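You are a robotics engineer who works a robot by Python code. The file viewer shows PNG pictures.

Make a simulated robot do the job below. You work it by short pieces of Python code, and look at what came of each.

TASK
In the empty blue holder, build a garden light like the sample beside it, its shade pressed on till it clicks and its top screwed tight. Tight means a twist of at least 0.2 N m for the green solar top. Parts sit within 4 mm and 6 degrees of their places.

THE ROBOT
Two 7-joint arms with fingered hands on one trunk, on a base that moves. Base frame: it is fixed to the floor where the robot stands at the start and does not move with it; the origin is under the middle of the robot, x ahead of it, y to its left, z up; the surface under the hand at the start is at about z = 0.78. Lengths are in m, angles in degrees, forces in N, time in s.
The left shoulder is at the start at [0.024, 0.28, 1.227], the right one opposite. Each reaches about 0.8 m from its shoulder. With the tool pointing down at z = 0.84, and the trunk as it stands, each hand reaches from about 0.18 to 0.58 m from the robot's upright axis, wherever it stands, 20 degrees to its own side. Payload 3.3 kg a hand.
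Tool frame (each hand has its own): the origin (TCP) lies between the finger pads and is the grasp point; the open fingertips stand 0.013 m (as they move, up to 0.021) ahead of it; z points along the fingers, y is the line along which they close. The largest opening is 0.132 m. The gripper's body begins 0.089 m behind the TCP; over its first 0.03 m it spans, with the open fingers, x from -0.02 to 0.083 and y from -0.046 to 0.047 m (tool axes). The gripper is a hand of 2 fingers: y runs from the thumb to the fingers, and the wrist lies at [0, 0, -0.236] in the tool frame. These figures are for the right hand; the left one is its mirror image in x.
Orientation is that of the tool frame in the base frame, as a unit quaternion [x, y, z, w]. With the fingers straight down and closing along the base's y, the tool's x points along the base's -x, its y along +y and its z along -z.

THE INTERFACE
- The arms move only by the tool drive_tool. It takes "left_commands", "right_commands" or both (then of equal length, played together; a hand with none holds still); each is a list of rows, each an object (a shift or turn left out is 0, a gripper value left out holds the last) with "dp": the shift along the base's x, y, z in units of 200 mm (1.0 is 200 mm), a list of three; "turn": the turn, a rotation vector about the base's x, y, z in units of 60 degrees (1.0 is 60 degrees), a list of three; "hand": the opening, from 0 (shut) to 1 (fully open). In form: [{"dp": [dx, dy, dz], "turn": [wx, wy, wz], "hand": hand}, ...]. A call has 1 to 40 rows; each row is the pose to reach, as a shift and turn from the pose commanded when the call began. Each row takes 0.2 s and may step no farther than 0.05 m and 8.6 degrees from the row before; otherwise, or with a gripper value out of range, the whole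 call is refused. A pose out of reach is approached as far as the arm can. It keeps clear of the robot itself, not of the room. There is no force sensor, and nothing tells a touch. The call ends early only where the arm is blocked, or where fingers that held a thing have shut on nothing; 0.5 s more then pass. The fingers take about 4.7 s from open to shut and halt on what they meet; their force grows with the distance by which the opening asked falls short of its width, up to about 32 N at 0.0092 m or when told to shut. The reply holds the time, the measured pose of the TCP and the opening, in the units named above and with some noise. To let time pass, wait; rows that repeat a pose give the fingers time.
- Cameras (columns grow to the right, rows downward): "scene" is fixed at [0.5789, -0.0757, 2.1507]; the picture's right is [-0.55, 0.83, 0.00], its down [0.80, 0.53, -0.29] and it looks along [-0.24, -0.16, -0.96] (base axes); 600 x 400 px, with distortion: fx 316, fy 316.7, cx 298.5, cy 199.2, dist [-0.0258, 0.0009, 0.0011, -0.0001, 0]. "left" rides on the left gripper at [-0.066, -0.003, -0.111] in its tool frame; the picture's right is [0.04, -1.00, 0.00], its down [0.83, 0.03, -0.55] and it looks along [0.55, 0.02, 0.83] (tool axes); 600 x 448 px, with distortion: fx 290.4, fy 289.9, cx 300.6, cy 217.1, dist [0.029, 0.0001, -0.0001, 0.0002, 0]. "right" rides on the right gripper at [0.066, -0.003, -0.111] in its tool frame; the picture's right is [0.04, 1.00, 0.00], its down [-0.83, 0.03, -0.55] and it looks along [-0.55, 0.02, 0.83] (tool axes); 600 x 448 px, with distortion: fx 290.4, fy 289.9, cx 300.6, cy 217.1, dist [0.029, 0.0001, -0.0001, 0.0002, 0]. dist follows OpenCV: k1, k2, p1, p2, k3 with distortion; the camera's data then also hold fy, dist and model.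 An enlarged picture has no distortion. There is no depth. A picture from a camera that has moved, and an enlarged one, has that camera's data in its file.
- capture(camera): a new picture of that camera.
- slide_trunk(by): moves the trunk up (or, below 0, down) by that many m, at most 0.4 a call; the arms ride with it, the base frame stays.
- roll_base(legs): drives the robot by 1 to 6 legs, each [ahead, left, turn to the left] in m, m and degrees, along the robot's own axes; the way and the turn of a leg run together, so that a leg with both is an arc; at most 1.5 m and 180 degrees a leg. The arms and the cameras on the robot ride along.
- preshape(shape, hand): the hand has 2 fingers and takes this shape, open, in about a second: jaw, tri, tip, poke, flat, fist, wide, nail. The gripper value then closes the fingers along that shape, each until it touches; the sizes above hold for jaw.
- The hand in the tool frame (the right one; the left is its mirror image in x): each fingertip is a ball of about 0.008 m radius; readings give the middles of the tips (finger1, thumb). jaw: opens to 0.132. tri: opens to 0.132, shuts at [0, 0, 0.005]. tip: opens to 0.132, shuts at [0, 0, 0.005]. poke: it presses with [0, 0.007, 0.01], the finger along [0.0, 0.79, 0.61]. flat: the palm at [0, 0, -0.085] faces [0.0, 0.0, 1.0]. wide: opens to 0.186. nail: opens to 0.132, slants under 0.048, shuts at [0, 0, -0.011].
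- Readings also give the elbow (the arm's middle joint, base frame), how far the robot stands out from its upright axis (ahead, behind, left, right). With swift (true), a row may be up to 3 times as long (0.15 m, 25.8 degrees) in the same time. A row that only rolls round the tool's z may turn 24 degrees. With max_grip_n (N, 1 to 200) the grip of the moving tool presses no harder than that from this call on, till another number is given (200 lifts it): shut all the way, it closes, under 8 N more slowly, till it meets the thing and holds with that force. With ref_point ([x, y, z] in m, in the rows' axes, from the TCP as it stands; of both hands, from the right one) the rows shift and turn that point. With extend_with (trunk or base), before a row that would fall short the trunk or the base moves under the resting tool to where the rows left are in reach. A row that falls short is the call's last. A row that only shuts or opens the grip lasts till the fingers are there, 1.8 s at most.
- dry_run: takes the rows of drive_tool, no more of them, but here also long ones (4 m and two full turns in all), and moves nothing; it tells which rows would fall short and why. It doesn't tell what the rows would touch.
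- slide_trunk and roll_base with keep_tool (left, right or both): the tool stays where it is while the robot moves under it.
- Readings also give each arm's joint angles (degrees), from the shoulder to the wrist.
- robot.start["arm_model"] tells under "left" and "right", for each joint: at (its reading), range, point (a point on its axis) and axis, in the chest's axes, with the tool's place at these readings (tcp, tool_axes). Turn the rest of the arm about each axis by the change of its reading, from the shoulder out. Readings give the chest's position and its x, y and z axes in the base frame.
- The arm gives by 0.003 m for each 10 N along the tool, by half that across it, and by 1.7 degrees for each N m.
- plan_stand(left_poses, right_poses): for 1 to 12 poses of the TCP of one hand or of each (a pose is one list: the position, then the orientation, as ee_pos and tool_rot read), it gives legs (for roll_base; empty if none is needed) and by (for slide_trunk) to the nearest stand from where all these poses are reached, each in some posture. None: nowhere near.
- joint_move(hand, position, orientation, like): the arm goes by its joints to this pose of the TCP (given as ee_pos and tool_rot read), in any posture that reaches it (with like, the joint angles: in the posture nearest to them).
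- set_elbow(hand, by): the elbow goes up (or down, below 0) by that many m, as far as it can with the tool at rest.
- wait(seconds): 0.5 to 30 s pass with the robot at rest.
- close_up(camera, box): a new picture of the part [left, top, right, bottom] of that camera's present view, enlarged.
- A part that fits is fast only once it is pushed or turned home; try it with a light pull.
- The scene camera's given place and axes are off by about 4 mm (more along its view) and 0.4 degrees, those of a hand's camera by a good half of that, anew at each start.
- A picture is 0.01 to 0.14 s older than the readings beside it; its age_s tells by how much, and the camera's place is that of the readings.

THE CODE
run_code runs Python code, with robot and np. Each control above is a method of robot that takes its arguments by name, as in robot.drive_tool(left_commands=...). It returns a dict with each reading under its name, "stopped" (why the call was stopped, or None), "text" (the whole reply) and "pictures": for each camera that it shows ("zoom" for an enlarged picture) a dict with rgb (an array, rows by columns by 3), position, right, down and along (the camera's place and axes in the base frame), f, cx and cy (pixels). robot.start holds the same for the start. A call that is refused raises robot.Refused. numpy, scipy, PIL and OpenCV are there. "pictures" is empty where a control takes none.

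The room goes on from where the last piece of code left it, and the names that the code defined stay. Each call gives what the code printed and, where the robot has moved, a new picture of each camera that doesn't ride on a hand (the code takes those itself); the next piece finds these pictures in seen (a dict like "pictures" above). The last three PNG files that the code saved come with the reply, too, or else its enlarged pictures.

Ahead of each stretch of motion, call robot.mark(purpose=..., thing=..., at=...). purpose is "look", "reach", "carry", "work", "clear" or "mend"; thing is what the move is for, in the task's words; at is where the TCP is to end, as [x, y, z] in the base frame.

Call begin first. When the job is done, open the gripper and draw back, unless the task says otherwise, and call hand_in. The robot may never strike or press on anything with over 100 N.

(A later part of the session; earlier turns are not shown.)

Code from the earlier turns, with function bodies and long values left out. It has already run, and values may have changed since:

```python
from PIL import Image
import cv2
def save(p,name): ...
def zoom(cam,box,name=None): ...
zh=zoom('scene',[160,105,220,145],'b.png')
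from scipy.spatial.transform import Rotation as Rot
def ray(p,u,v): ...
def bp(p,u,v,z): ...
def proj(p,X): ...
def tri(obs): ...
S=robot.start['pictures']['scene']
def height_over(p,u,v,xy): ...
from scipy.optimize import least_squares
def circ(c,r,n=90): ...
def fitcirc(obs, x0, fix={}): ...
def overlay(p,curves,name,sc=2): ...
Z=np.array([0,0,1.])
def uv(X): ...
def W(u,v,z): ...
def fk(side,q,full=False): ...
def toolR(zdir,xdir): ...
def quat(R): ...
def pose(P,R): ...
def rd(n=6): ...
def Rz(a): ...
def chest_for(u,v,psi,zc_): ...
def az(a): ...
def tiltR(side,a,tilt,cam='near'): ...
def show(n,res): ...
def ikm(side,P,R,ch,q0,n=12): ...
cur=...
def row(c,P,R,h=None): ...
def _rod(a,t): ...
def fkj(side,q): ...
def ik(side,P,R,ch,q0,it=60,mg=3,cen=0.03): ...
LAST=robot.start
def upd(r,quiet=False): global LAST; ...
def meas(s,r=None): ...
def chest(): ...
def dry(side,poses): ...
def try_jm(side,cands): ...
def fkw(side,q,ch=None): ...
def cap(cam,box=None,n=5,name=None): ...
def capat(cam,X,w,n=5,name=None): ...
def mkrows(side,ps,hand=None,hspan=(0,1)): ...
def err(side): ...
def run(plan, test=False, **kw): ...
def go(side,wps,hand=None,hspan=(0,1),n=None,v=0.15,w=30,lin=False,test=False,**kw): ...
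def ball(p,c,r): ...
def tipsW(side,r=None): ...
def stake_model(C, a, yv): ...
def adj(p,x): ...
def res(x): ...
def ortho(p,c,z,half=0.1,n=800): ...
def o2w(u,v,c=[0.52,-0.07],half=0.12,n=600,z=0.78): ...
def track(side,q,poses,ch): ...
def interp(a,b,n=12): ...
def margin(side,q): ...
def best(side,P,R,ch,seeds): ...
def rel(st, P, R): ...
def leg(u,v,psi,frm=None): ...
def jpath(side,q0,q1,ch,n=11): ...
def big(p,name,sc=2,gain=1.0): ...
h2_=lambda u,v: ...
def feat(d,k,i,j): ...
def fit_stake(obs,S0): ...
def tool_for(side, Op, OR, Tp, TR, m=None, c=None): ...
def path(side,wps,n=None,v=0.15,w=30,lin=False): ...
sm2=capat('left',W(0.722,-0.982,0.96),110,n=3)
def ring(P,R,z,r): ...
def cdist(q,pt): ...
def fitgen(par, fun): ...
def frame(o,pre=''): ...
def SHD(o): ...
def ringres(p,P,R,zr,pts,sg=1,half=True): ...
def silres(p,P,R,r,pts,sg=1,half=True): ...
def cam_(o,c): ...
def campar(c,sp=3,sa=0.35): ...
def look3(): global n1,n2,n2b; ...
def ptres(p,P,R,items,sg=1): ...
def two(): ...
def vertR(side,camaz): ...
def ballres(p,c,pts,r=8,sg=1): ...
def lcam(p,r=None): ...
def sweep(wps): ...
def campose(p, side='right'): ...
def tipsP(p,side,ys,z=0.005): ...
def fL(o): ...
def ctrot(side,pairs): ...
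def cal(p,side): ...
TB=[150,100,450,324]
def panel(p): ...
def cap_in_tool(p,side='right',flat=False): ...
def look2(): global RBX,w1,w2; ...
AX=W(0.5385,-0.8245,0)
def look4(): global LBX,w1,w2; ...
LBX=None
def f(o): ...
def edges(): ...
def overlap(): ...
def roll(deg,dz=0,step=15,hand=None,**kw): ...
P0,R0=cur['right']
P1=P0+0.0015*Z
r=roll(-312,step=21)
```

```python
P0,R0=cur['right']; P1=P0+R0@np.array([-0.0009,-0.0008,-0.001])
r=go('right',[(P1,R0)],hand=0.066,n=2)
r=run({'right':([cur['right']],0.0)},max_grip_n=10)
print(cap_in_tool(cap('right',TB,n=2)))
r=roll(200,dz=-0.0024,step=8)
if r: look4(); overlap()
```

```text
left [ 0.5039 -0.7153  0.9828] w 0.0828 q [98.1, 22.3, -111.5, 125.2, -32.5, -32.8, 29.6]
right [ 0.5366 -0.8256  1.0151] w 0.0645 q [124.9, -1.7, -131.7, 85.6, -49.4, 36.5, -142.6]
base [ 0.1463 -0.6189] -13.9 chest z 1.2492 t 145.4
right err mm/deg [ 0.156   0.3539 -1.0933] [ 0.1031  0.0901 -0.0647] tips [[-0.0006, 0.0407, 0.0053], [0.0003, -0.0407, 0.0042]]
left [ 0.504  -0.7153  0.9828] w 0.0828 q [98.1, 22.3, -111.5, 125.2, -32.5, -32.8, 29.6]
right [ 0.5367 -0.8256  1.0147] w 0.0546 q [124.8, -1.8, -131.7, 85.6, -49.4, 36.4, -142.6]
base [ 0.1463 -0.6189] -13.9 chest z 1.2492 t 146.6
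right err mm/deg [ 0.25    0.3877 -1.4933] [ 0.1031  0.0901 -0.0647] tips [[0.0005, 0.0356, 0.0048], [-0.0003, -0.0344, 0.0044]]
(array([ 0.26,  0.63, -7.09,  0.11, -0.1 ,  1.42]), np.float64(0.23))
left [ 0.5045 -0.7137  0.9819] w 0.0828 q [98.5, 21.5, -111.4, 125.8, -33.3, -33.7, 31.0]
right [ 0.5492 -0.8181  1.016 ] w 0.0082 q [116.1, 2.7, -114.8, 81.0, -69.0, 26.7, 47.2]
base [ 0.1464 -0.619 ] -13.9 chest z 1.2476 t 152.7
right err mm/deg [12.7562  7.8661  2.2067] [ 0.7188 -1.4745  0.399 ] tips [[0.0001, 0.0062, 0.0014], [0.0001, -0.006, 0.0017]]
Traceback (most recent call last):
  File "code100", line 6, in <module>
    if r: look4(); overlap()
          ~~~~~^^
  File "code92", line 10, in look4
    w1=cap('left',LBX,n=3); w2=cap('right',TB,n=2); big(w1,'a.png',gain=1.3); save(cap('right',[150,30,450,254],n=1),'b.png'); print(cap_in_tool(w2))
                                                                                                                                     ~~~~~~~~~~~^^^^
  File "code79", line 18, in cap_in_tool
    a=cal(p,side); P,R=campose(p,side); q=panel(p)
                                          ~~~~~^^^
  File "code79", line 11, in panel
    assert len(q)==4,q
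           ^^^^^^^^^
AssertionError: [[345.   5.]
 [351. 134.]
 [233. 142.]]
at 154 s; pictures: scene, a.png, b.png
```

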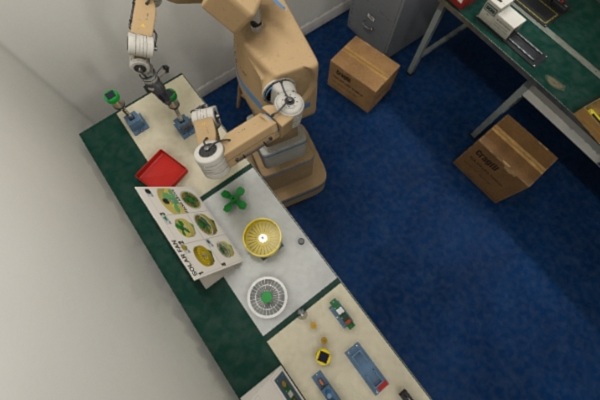

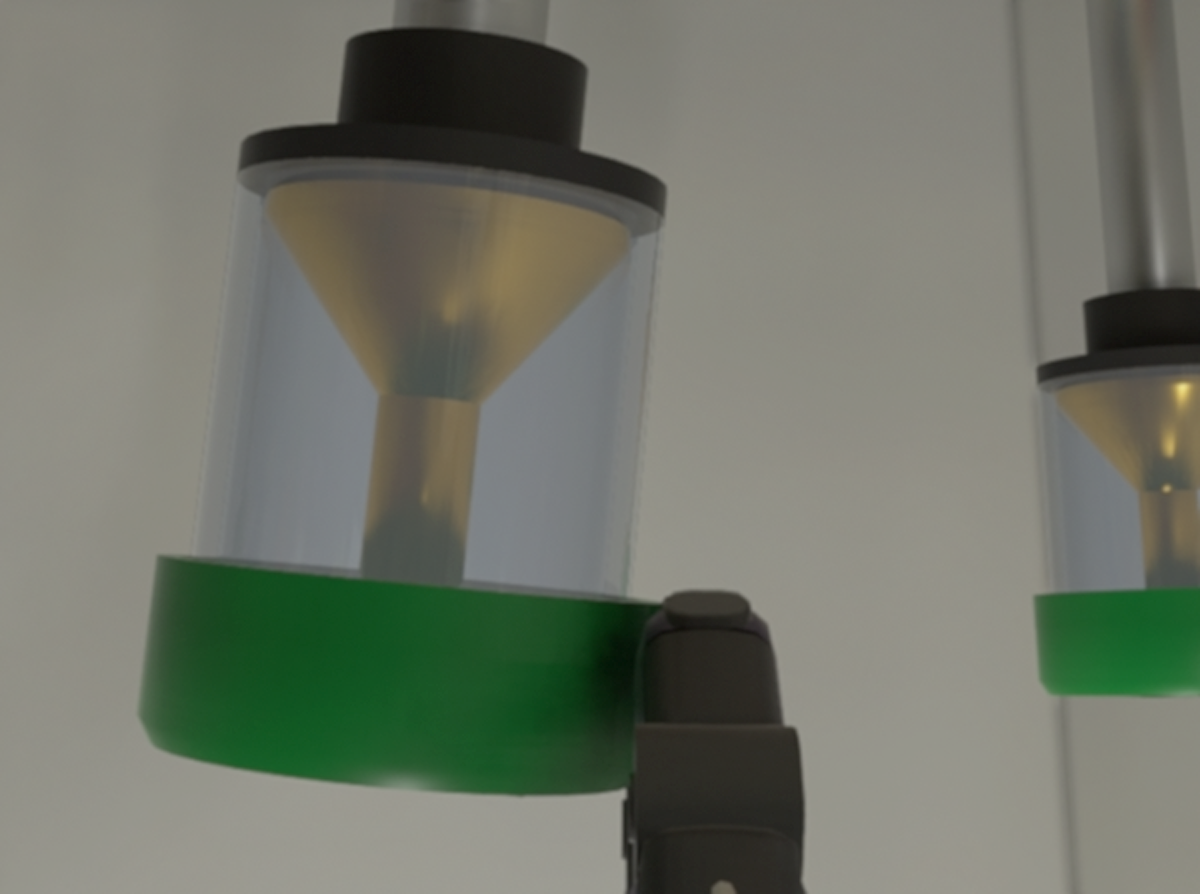

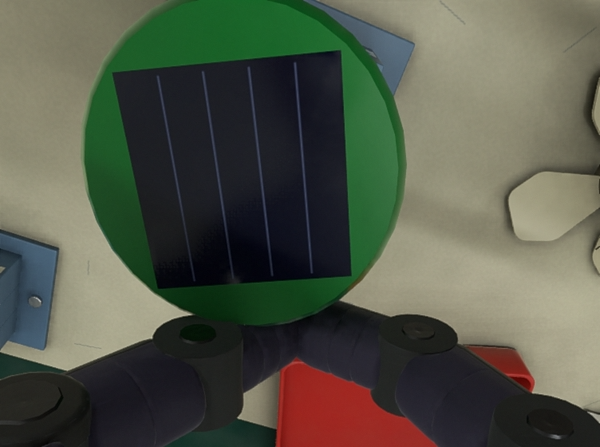

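```python
P0,R0=cur['right']; PAX=P0.copy(); P1=P0+0.055*az(22)
robot.mark(purpose='mend',thing='green solar top',at=P1.tolist())
r=upd(robot.drive_tool(right_commands=[row(cur['right'],P0+(P1-P0)*s,R0) for s in [0.25,0.5,0.7,0.87,1]]))
cur['right']=(P1,R0); print(err('right')); print(r['text'])
w1=cap('left',LBX,n=2); big(w1,'a.png',gain=1.3)
Image.fromarray(np.hstack([cap('left',n=1)['rgb'],cap('right',n=1)['rgb']])).save('b.png'); w4=capat('scene',AX+0.92*Z,80,n=2,name='c.png')
```

```text
left [ 0.5045 -0.7159  0.9829] w 0.0828 q [98.2, 22.3, -111.5, 125.3, -32.6, -32.8, 29.8]
right [ 0.5883 -0.8048  1.0137] w 0.0148 q [113.1, -12.3, -125.8, 53.6, -69.2, 40.9, 35.5]
base [ 0.1463 -0.6189] -13.9 chest z 1.2485 t 156.0
(array([ 0.8566,  0.594 , -0.0933]), array([0.105 , 0.3727, 0.0498]))
time_s: 156.0
left_ee_pos: [0.2322, -0.8445, 0.9829]
left_tool_rot: [-0.645, 0.661, -0.266, -0.275]
left_gripper_width: 0.0828
left_shape: jaw
left_fingertips: [[0.0005, 0.0503, 0.0053], [0.0005, -0.051, 0.0044]]
left_joint angles: [98.2, 22.3, -111.5, 125.3, -32.6, -32.8, 29.8]
left_elbow: [0.3816, -0.4998, 1.2761]
right_ee_pos: [0.2809, -0.9565, 1.0137]
right_tool_rot: [0.024, 1.0, -0.001, -0.001]
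right_gripper_width: 0.0148
right_shape: jaw
right_fingertips: [[0.0003, 0.0143, 0.0054], [0.0006, -0.0186, 0.0035]]
right_joint angles: [113.1, -12.3, -125.8, 53.6, -69.2, 40.9, 35.5]
right_elbow: [0.0589, -0.9582, 1.3422]
right joints allow a turn about the tool's z of: [150.0, -230.0]
trunk travel left (down, up): [-0.53, 0.231]
robot x, y, heading: [-0.072, -0.6319, -33.7]
stands out: [0.519, 0.291, 0.432, 0.341]
chest position: [-0.0659, -0.6387, 1.2485]
chest axes: [[0.8323, -0.554, -0.0179], [0.5541, 0.8324, -0.0008], [0.0153, -0.0093, 0.9998]]
at 157 s; pictures: scene, a.png, b.png, c.png
```

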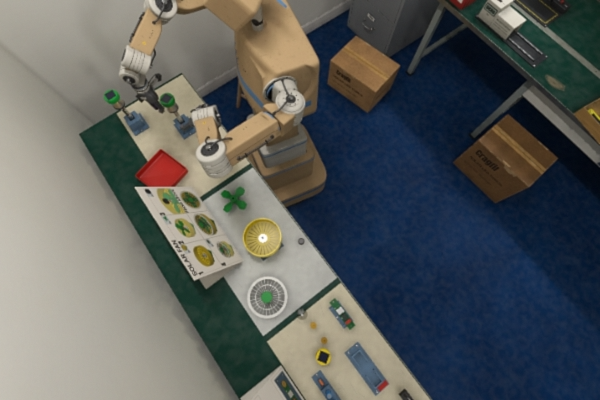

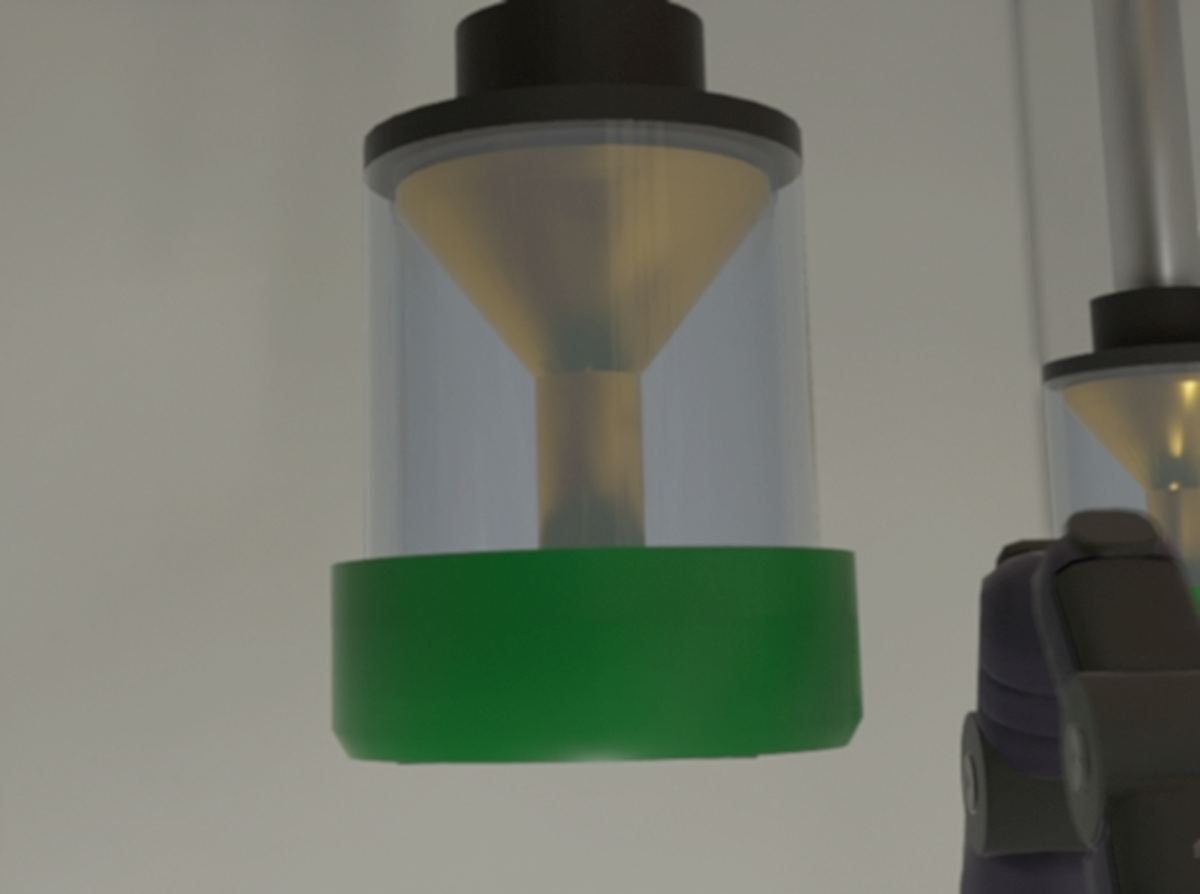

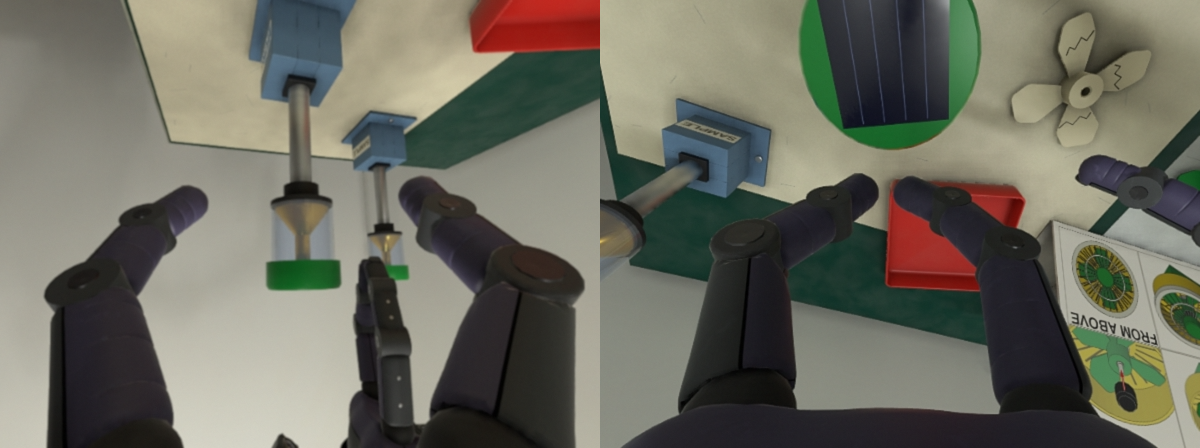

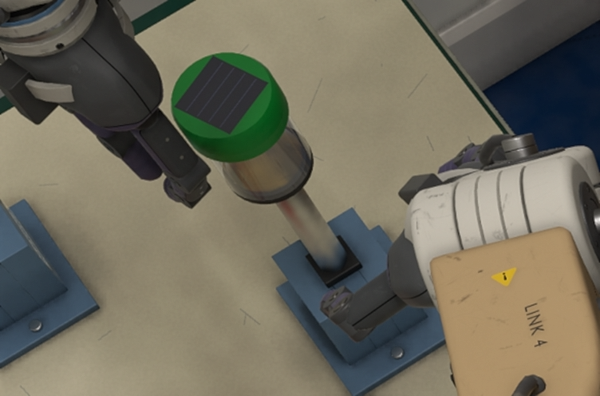

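```python
overlap()
y1=capat('scene',AX+0.935*Z,84,n=3); y2=capat('scene',W(0.7248,-0.992,0.935),80,n=3)
big(y1,'a.png',gain=1.4); big(y2,'b.png',gain=1.4)
y3=cap('left',[215,60,415,210],n=3); big(y3,'c.png',gain=1.4)
def fs(p,obs,u,v):
    def f(o):
        P,R=frame(o); G_=dict(fo=(0,26.2),pb=(-3.9,26.2),sb=(-18.2,14.75),cb=(o['cb'],29.9))
        return [ringres(p,P,R,G_[k],pts) if k in G_ else silres(p,P,R,k,pts) for k,pts in obs]
    return fitgen(dict(u=(u,None),v=(v,None),z=(955,None),a=(0,0.5),b=(0,0.5),cb=(44,10)),f)
fs(sm2,[('fo',[(585,411)]),('pb',[(460,403),(700,394)]),('sb',[(575,318)]),('cb',[(600,691),(470,702),(740,695)]),(26.2,[(428,432),(737,422)]),(29.9,[(421,722),(427,825),(785,710),(794,818)])],722,-984)
fs(w1,[('fo',[(583,120)]),('pb',[(583,84),(420,104),(745,98)]),('cb',[(590,547),(400,555),(790,547)]),(26.2,[(363,155),(802,145)]),(29.9,[(331,570),(332,725),(855,558),(863,715)])],539,-824);
```

```text
overlap mm 7.82 skew px 4.86
u=719.70(1.42) v=-984.97(2.29) z=957.99(0.65) a=0.79(0.41) b=0.10(0.32) cb=40.09(0.47)
res [-0.1  0.7 -0.5 -0.1 -5.   1.8  3.1  0.3 -0.1  0.  -0.4  0.1 -0.1]
u=535.20(0.28) v=-823.61(0.81) z=958.34(0.27) a=0.55(0.42) b=0.14(0.21) cb=43.49(0.37)
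res [-0.3  0.   0.5 -0.2 -2.8  0.9  1.7 -0.2 -0.5  0.2 -0.2  0.1  0.3]
at 157 s; pictures: a.png, b.png, c.png
```

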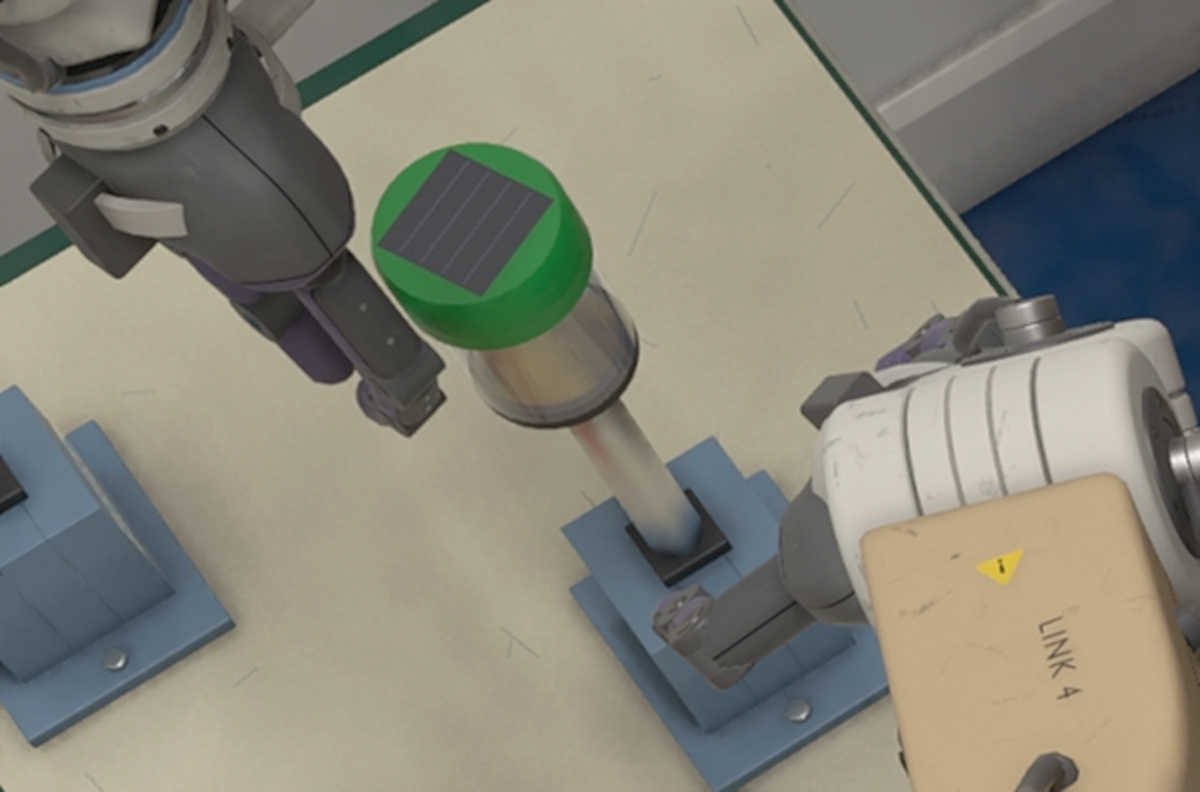

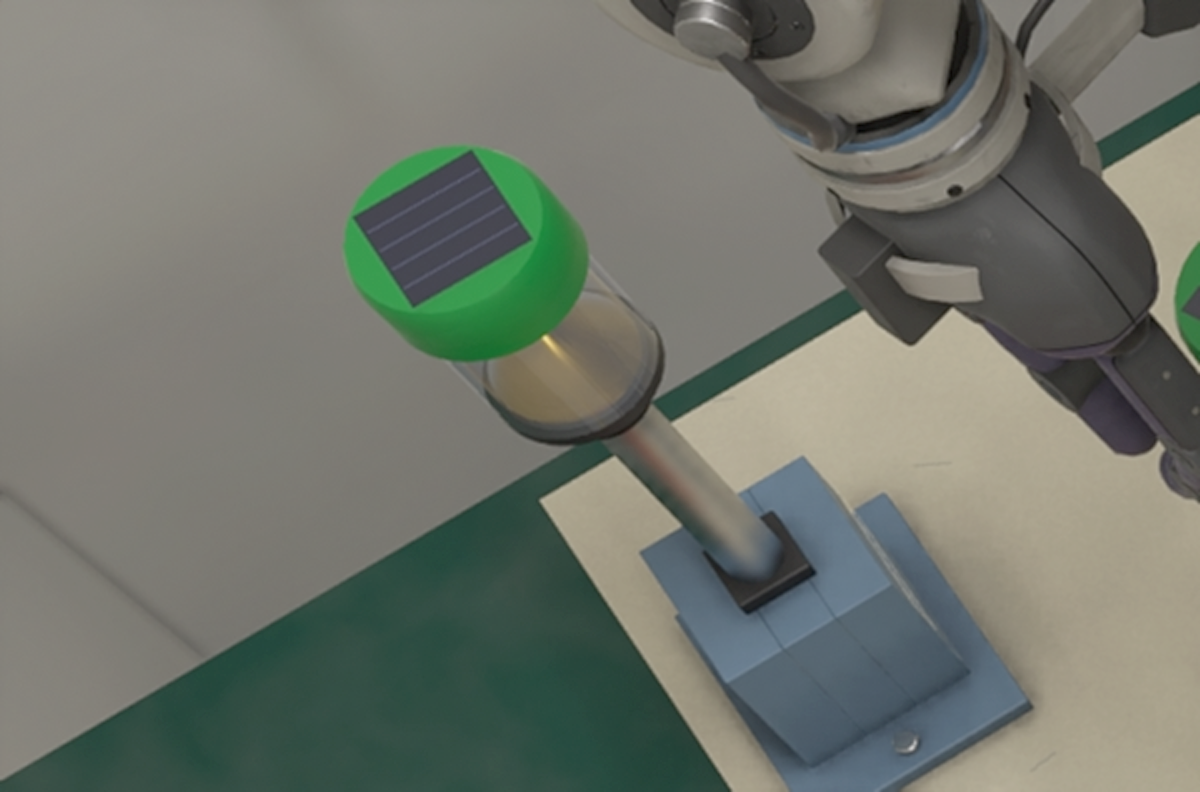

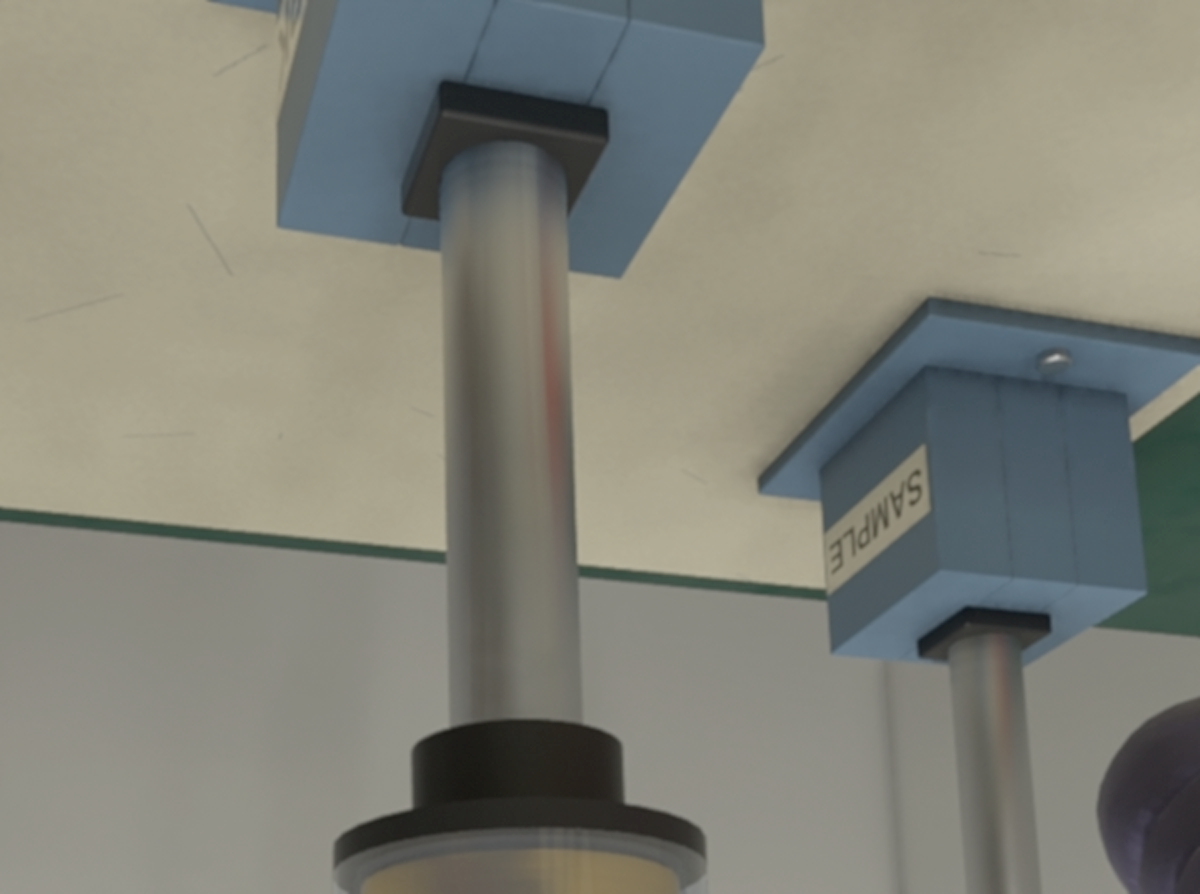

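```python
def axis_from(p,l,r_,rad):
    o,d1=ray(p,*h2_(*l)); _,d2=ray(p,*h2_(*r_)); a1=np.arctan2(d1[1],d1[0]);a2=np.arctan2(d2[1],d2[0]); D=rad/1000/np.sin(abs(a1-a2)/2); a=(a1+a2)/2
    return o[:2]+D*np.array([np.cos(a),np.sin(a)]),D
def hcyl(p,q,c,rad):
    o,d=ray(p,*h2_(*q)); w=o[:2]-c; A=d[:2]@d[:2];B=2*w@d[:2];C=w@w-(rad/1000)**2; t=(-B-np.sqrt(B*B-4*A*C))/2/A; return (o+t*d)[2]*1000
for nm,p,pl,cp,pb,cb in [('sample',sm2,[(428,432),(737,422)],[(421,722),(785,710)],[(460,403),(700,394)],(600,691)),('mine',w1,[(363,155),(802,145)],[(331,570),(855,558)],[(583,84),(420,104),(745,98)],(590,547))]:
    c1_,D1=axis_from(p,*pl,26.2); c2_,D2=axis_from(p,*cp,29.9); c=(c1_+c2_)/2
    print(nm,round(D1,4),round(D2,4),'cap bottom over plate bottom',hcyl(p,cb,c,29.9)-np.mean([hcyl(p,q,c,26.2) for q in pb]), 'over floor',hcyl(p,cb,c,29.9)-hcyl(p,(585,411) if nm=='sample' else (583,120),c,26.2))
for nm,p,hc,pn in [('mine',y1,None,[(452,148),(554,200),(481,297),(378,245)]),('sample',y2,[(804,456),(892,586),(727,682),(639,552)],[(472,150),(533,239),(413,307),(353,217)])]:
    c=np.mean([bp(p,*h2_(*q),0.84) for q in hc],0) if hc else np.mean([bp(zh,*q,0.84) for q in [(240,86),(304,174),(196,240),(132,151)]],0)
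    z,e=height_over(p,*h2_(*np.mean(pn,0)),c); X=np.array([bp(p,*h2_(*q),z) for q in pn]); dd=uv(X[0]-X[3]+X[1]-X[2])
    print(nm,z,e,'panel lines az',np.degrees(np.arctan2(dd[1],dd[0]))%180)
```

```text
sample 0.5447 0.5455 cap bottom over plate bottom 49.43870824655721 over floor 45.3449707813503
mine 0.2383 0.2377 cap bottom over plate bottom 49.556669893364415 over floor 45.49068165078006
mine 1.0220509490703062 0.00010498058935518336 panel lines az 25.24137996137668
sample 1.021544906258052 0.00026744979733438055 panel lines az 179.83270795398826
at 157 s; pictures: none, as the robot has not moved
```

```python
R0=cur['right'][1]; P1=PAX+0.0015*Z-0.0008*az(20)
robot.mark(purpose='mend',thing='green solar top',at=P1.tolist())
r=run({'right':([cur['right']],0.08)})
if r['right_gripper_width']>0.06:
    r=go('right',[(P1,R0)],n=7)
    look4()
```

```text
left [ 0.5044 -0.716   0.9829] w 0.0828 q [98.2, 22.3, -111.5, 125.3, -32.6, -32.8, 29.7]
right [ 0.5868 -0.8041  1.0136] w 0.0794 q [113.2, -11.8, -125.2, 54.4, -69.3, 40.3, 35.9]
base [ 0.1463 -0.6189] -13.9 chest z 1.2485 t 158.5
right err mm/deg [-0.679   1.3166 -0.1933] [0.1412 0.2639 0.0501] tips [[0.0006, 0.0471, 0.0056], [-0.0003, -0.0491, 0.005]]
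left [ 0.5044 -0.7163  0.9829] w 0.0828 q [98.2, 22.3, -111.5, 125.2, -32.6, -32.8, 29.7]
right [ 0.5357 -0.8264  1.0133] w 0.0794 q [115.1, 2.7, -114.2, 80.5, -71.5, 27.3, 46.2]
base [ 0.1463 -0.6189] -13.9 chest z 1.2485 t 161.0
right err mm/deg [ 0.0082 -0.1215 -1.9933] [0.1412 0.2639 0.0501] tips [[0.0006, 0.0471, 0.0056], [-0.0003, -0.0491, 0.005]]
(array([-2.58,  0.14, -7.4 , -0.1 ,  0.43, 37.57]), np.float64(0.23))
at 161 s; pictures: scene, a.png, b.png
```

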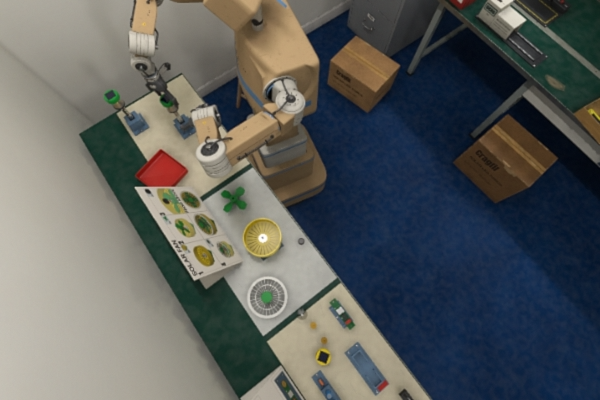

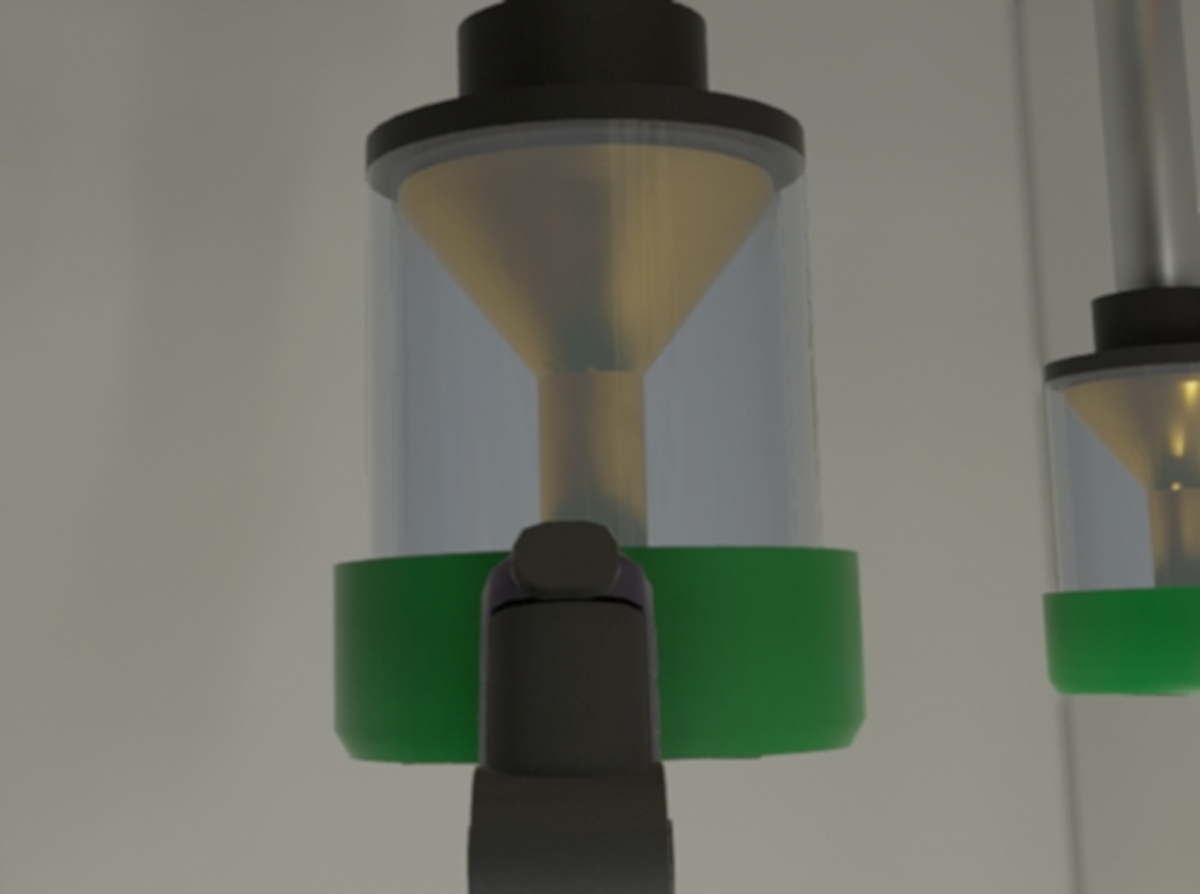

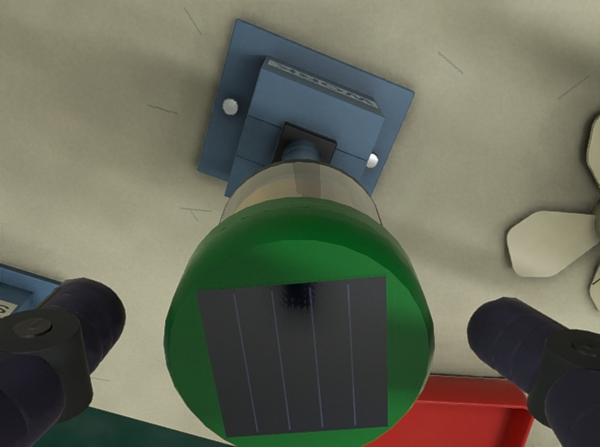

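```python
P0,R0=cur['right']; P1=P0+R0@np.array([-0.0023,0.0003,-0.001])
robot.mark(purpose='work',thing='green solar top',at=P1.tolist())
r=go('right',[(P1,R0)],hand=0.066,n=3)
c_=cap_in_tool(cap('right',TB,n=2)); print(c_)
def handpose(p,ref,guess):
    # hand motion between two pictures, from marks on the mat; result in ref's tool frame
    a=cal(ref,'right'); Pr,Rr=campose(ref)
    def cam(x):
        M=Rr@Rot.from_rotvec(np.radians(x[3:])).as_matrix()@Rr.T; q=dict(a); q['rgb']=p['rgb']; q['position']=Pr+M@(a['position']-Pr)+Rr@x[:3]/1000
        for k in ['right','down','along']: q[k]=M@a[k]
        return q
    x0=np.array([0,0,0,0,0,guess],float); b=cam(x0); c=W(0.6,-0.82,0); half=0.32;n=900
    g=lambda im:cv2.cvtColor(im,cv2.COLOR_RGB2GRAY)
    A_,B_=g(ortho(a,c,0.782,half,n)),g(ortho(b,c,0.782,half,n))
    m=np.zeros(p['rgb'].shape,np.uint8); m[8:150,10:205]=255; m[8:160,395:590]=255; m[8:85,205:395]=255; m[275:385,190:410]=255
    M=g(ortho(dict(a,rgb=m),c,0.782,half,n))&g(ortho(dict(b,rgb=m),c,0.782,half,n)); M=cv2.erode((M>200).astype(np.uint8),np.ones((15,15),np.uint8))
    f0=cv2.goodFeaturesToTrack(A_,80,0.01,10,mask=M,blockSize=7); f1,st,_=cv2.calcOpticalFlowPyrLK(A_,B_,f0,None,winSize=(21,21),maxLevel=2); k=st[:,0]>0
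    X=np.array([o2w(*t,c,half,n,0.782) for t in f0[k,0]]); q=proj(b,np.array([o2w(*t,c,half,n,0.782) for t in f1[k,0]]))
    s=least_squares(lambda x:np.r_[(proj(cam(x),X)-q).ravel()/0.2,x[:3]/1.0,x[3:5]/0.2],x0,loss='cauchy')
    return s.x.round(2),len(X),np.median(np.abs(s.fun)).round(2)
if abs(c_[0][0])<1.3:
    r=run({'right':([cur['right']],0.0)},max_grip_n=15)
    F0=cap('right',n=4); ca0=cap_in_tool(cap('right',TB,n=2)); print(ca0); Rm0=meas('right')[1]; Q0=LAST['right_joint angles']
    r=roll(7,step=2)
    F1=cap('right',n=4); print(cap_in_tool(cap('right',TB,n=2))); print(handpose(F1,F0,6.5),np.degrees(Rot.from_matrix(Rm0.T@meas('right')[1]).as_rotvec()))
    Image.fromarray(np.hstack([F0['rgb'],F1['rgb']])).save('a.png')
```

```text
left [ 0.5045 -0.7163  0.9828] w 0.0828 q [98.2, 22.3, -111.5, 125.2, -32.6, -32.8, 29.7]
right [ 0.5387 -0.8253  1.0159] w 0.064 q [115.3, 2.1, -114.4, 79.3, -71.6, 28.0, 45.5]
base [ 0.1463 -0.6189] -13.9 chest z 1.2485 t 162.7
right err mm/deg [ 0.9125 -0.0013 -0.4001] [0.1412 0.2639 0.0501] tips [[0.0002, 0.0398, 0.0049], [0.0002, -0.0414, 0.0036]]
(array([ 1.09, -0.14, -5.44, -0.3 ,  0.65, 37.4 ]), np.float64(0.19))
left [ 0.5044 -0.7163  0.9828] w 0.0828 q [98.2, 22.3, -111.5, 125.2, -32.6, -32.8, 29.7]
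right [ 0.5379 -0.8249  1.0168] w 0.053 q [115.3, 2.1, -114.3, 79.5, -71.6, 27.9, 45.7]
base [ 0.1463 -0.6189] -13.9 chest z 1.2485 t 164.0
right err mm/deg [0.1109 0.4541 0.4999] [0.1412 0.2639 0.0501] tips [[0.0003, 0.0341, 0.0045], [0.0001, -0.0356, 0.0038]]
(array([ 0.66, -0.36, -5.85, -0.16,  0.62, 37.2 ]), np.float64(0.2))
left [ 0.5042 -0.7162  0.9829] w 0.0828 q [98.2, 22.3, -111.5, 125.2, -32.6, -32.7, 29.8]
right [ 0.5378 -0.8249  1.0164] w 0.0526 q [116.8, 1.6, -117.1, 80.4, -68.5, 29.4, 53.7]
base [ 0.1463 -0.6189] -13.9 chest z 1.2474 t 165.2
right err mm/deg [0.0168 0.4202 0.0999] [-0.1654  0.073   0.7384] tips [[0.0003, 0.0341, 0.0045], [0.0001, -0.0356, 0.0038]]
(array([ 0.64, -0.23, -6.27, -0.41,  0.6 , 35.04]), np.float64(0.24))
(array([ 0.15,  0.08,  0.64,  0.14, -0.14,  6.22]), 51, np.float64(0.77)) [ 0.3414 -0.1165  6.3114]
at 165 s; pictures: scene, a.png
```

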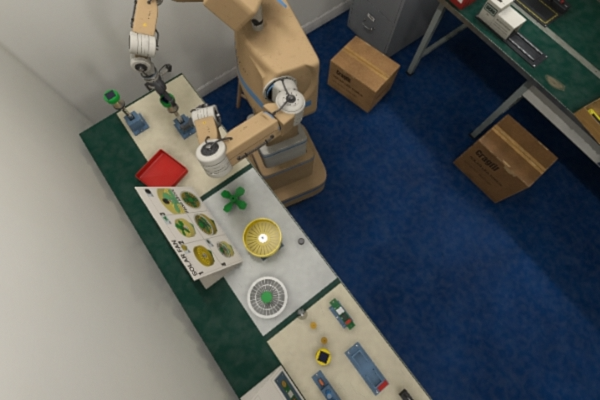

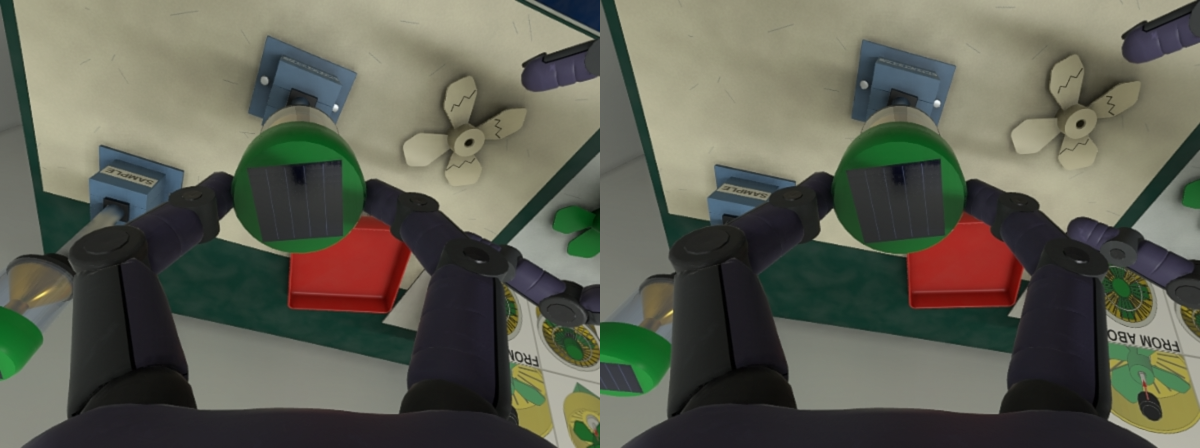

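```python
robot.mark(purpose='clear',thing='green solar top',at=(cur['right'][0]+0.06*Z).tolist())
r=run({'right':([cur['right']],0.085)})
F2=cap('right',n=4); print(cap_in_tool(cap('right',TB,n=2))); print(handpose(F2,F1,0.5))
look4(); overlap()
```

```text
left [ 0.5044 -0.7163  0.9829] w 0.0828 q [98.2, 22.3, -111.5, 125.2, -32.6, -32.7, 29.8]
right [ 0.537  -0.8253  1.0142] w 0.0837 q [116.7, 1.6, -117.0, 80.4, -68.6, 29.2, 54.3]
base [ 0.1463 -0.6189] -13.9 chest z 1.2474 t 166.5
right err mm/deg [-0.7961  0.0213 -2.1001] [-0.1936  0.1824  0.1576] tips [[-0.0003, 0.0496, 0.0055], [-0.0002, -0.05, 0.0047]]
(array([ 0.43, -0.57, -7.16, -0.47,  0.57, 33.04]), np.float64(0.27))
(array([-0.19, -0.38,  1.42, -0.08,  0.07,  0.74]), 71, np.float64(0.54))
(array([ 0.46, -0.58, -7.22, -0.63,  0.62, 33.01]), np.float64(0.22))
overlap mm 7.82 skew px 5.83
at 166 s; pictures: scene, a.png, b.png
```

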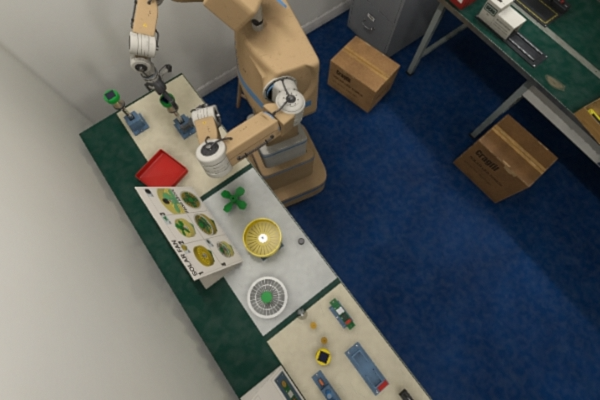

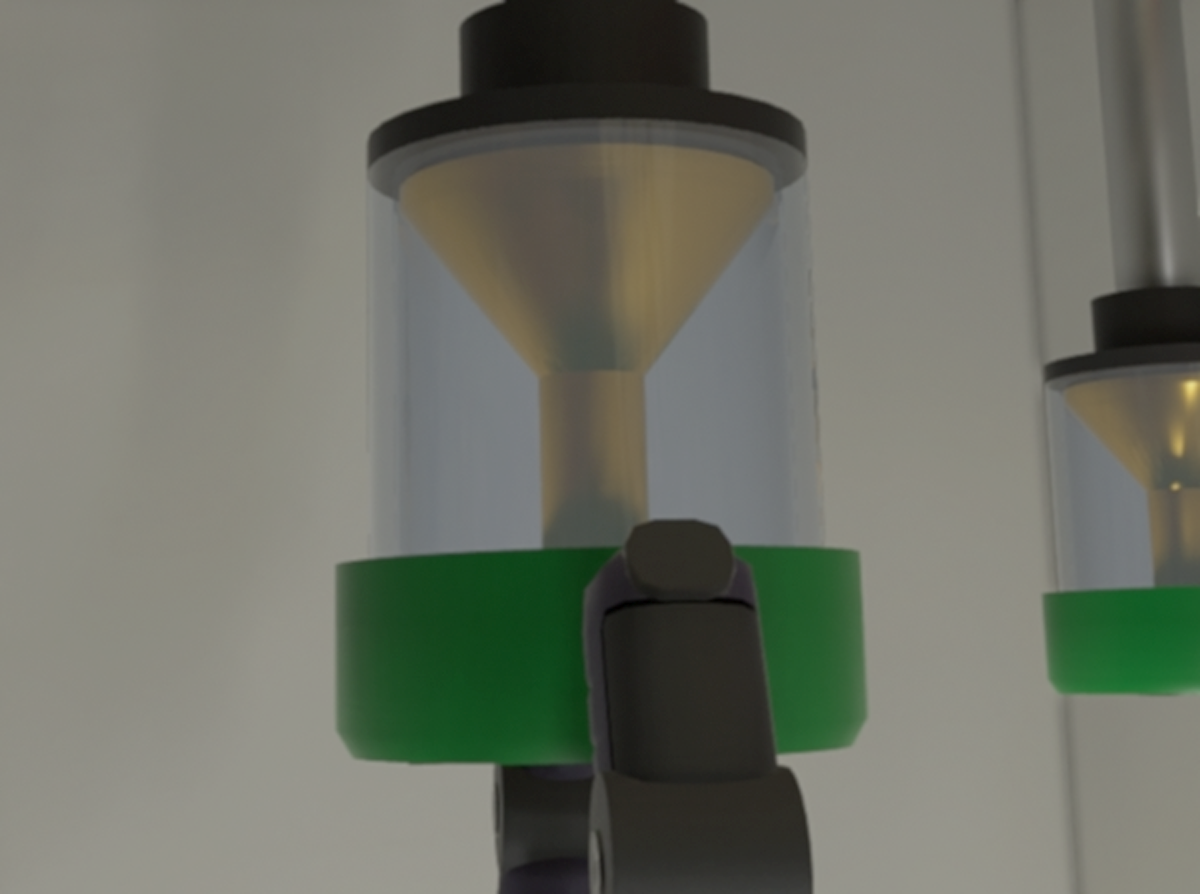

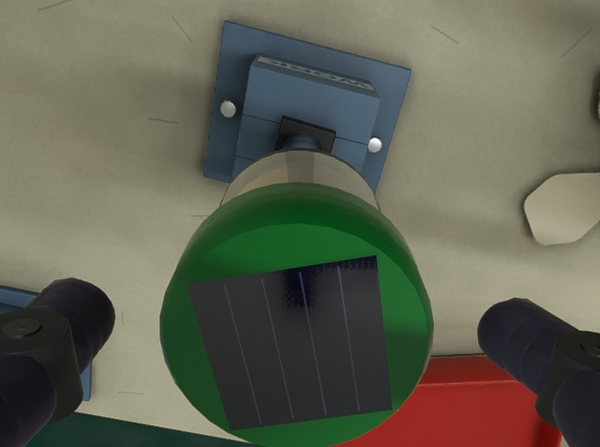

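```python
P0,R0=cur['right']; PE=W(0.42,-0.93,1.08)
pr_=path('right',[(P0+0.045*Z,R0),(PE,R0)]); pl_=path('left',[(W(0.50,-0.62,1.02),tiltR('left',-62,35))],n=len(pr_))
robot.mark(purpose='clear',thing='garden light',at=PE.tolist())
r=run({'right':(pr_,0.132),'left':(pl_,0.132)})
y1=capat('scene',W(0.63,-0.9,0.935),140,n=3); big(y1,'a.png',gain=1.3)
y3=capat('left',W(0.57,-0.84,0.93),300,n=3); big(y3,'b.png',gain=1.3)
S2=cap('scene',n=3); Image.fromarray(cv2.resize(np.hstack([S['rgb'][60:,70:440],S2['rgb'][60:,70:440]]),None,fx=1.8,fy=1.8,interpolation=cv2.INTER_CUBIC)).save('c.png')
```

```text
left [ 0.4994 -0.6214  1.0205] w 0.132 q [116.4, 28.1, -112.3, 140.1, -49.1, -23.4, 58.3]
right [ 0.4229 -0.9309  1.0797] w 0.1321 q [134.1, 30.8, -116.4, 118.2, -70.8, 30.6, 59.9]
base [ 0.1463 -0.6189] -14.0 chest z 1.2481 t 168.9
right err mm/deg [ 2.9246 -0.8718 -0.3   ] [-0.1936  0.1824  0.1576] tips [[0.0, 0.0748, 0.0047], [0.0003, -0.0752, 0.0051]]
left err mm/deg [-0.5949 -1.3673  0.5   ] [ 0.0193  0.0312 -0.0467] tips [[0.0004, 0.0745, 0.0051], [-0.0001, -0.0746, 0.005]]
at 169 s; pictures: scene, a.png, b.png, c.png
```

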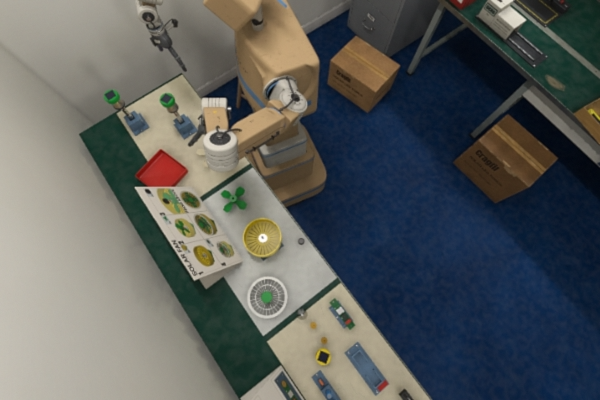

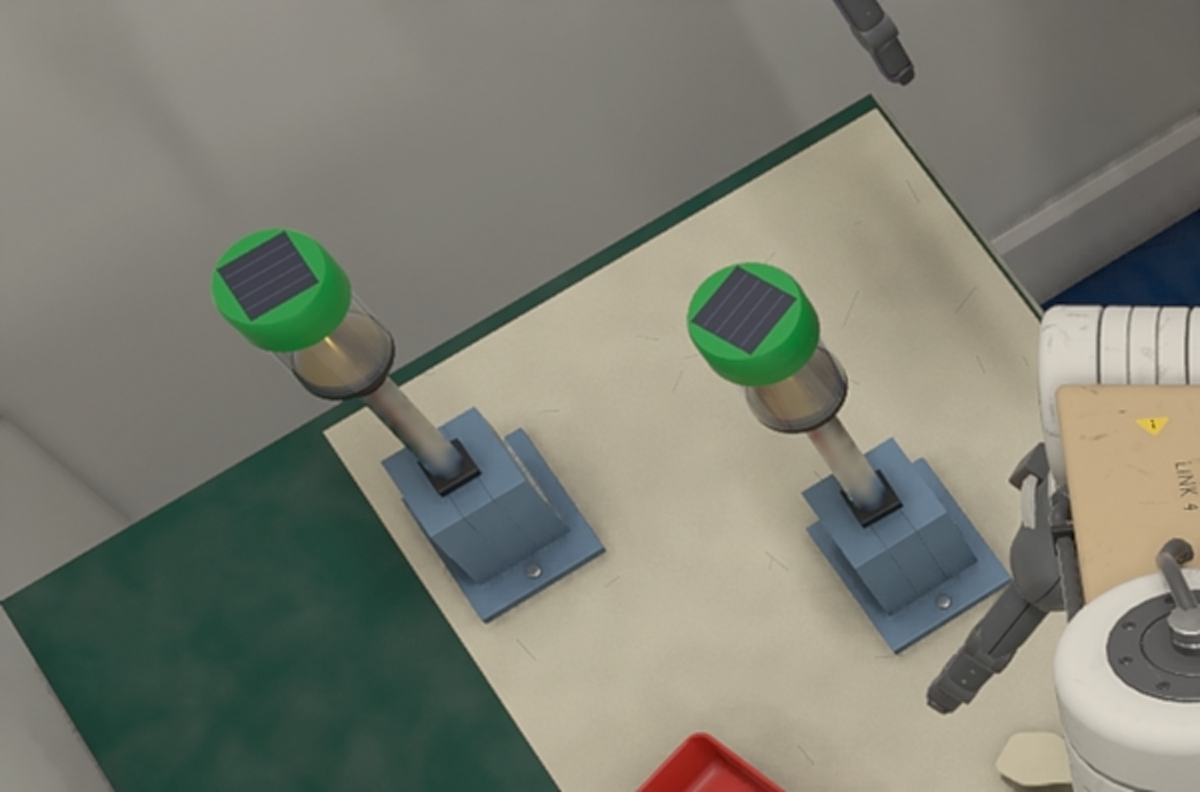

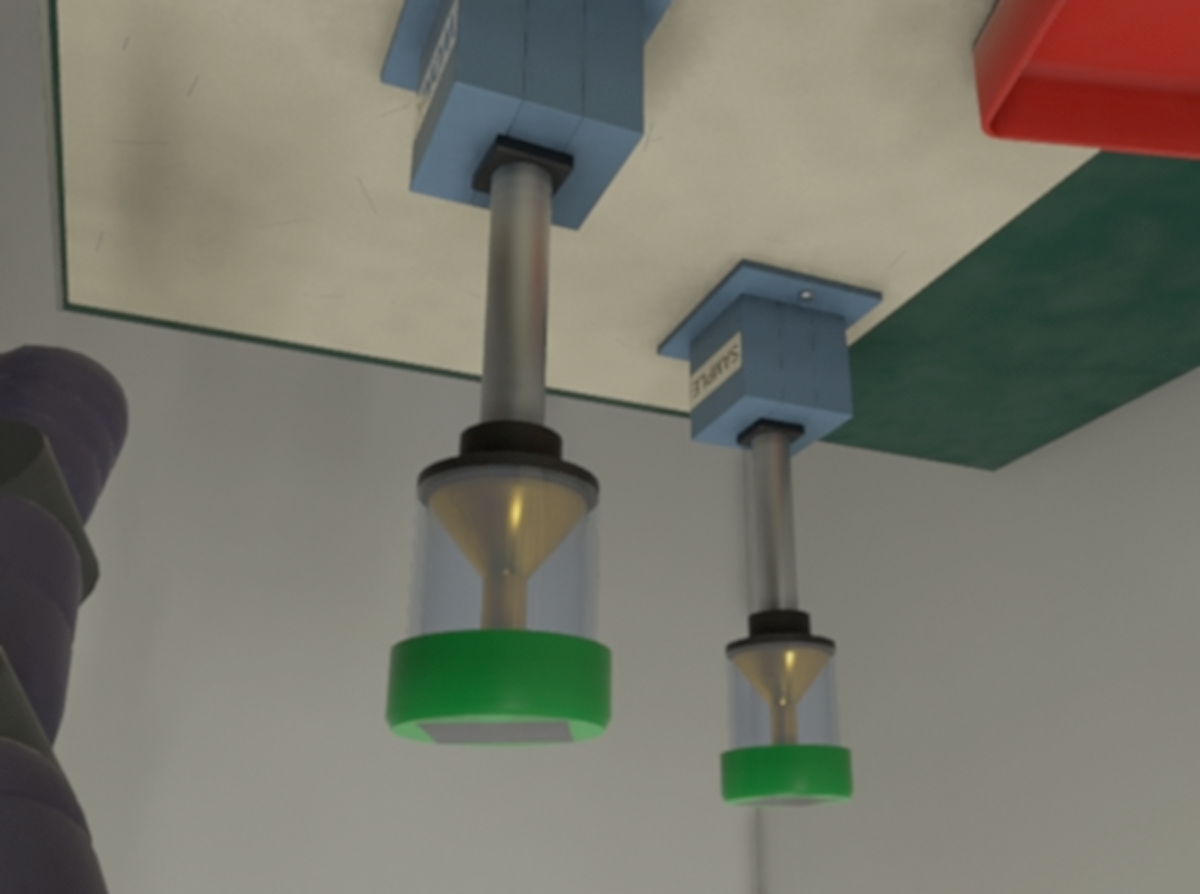

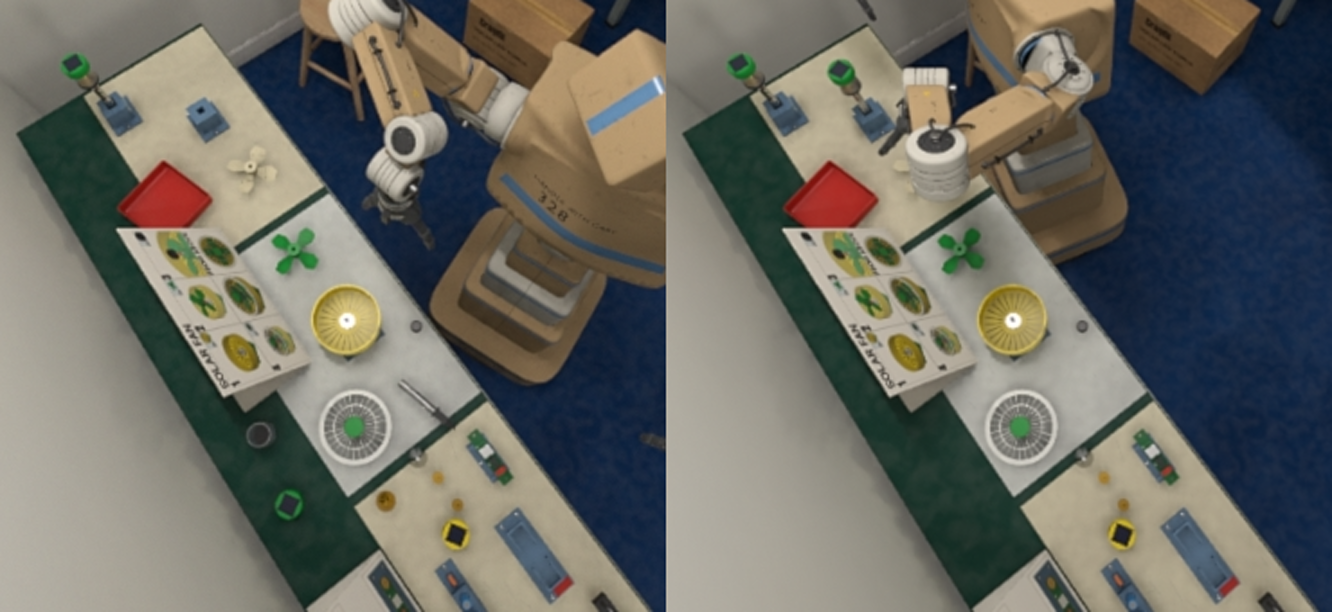

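Request:
hand_in()

```text
Handed in.
```

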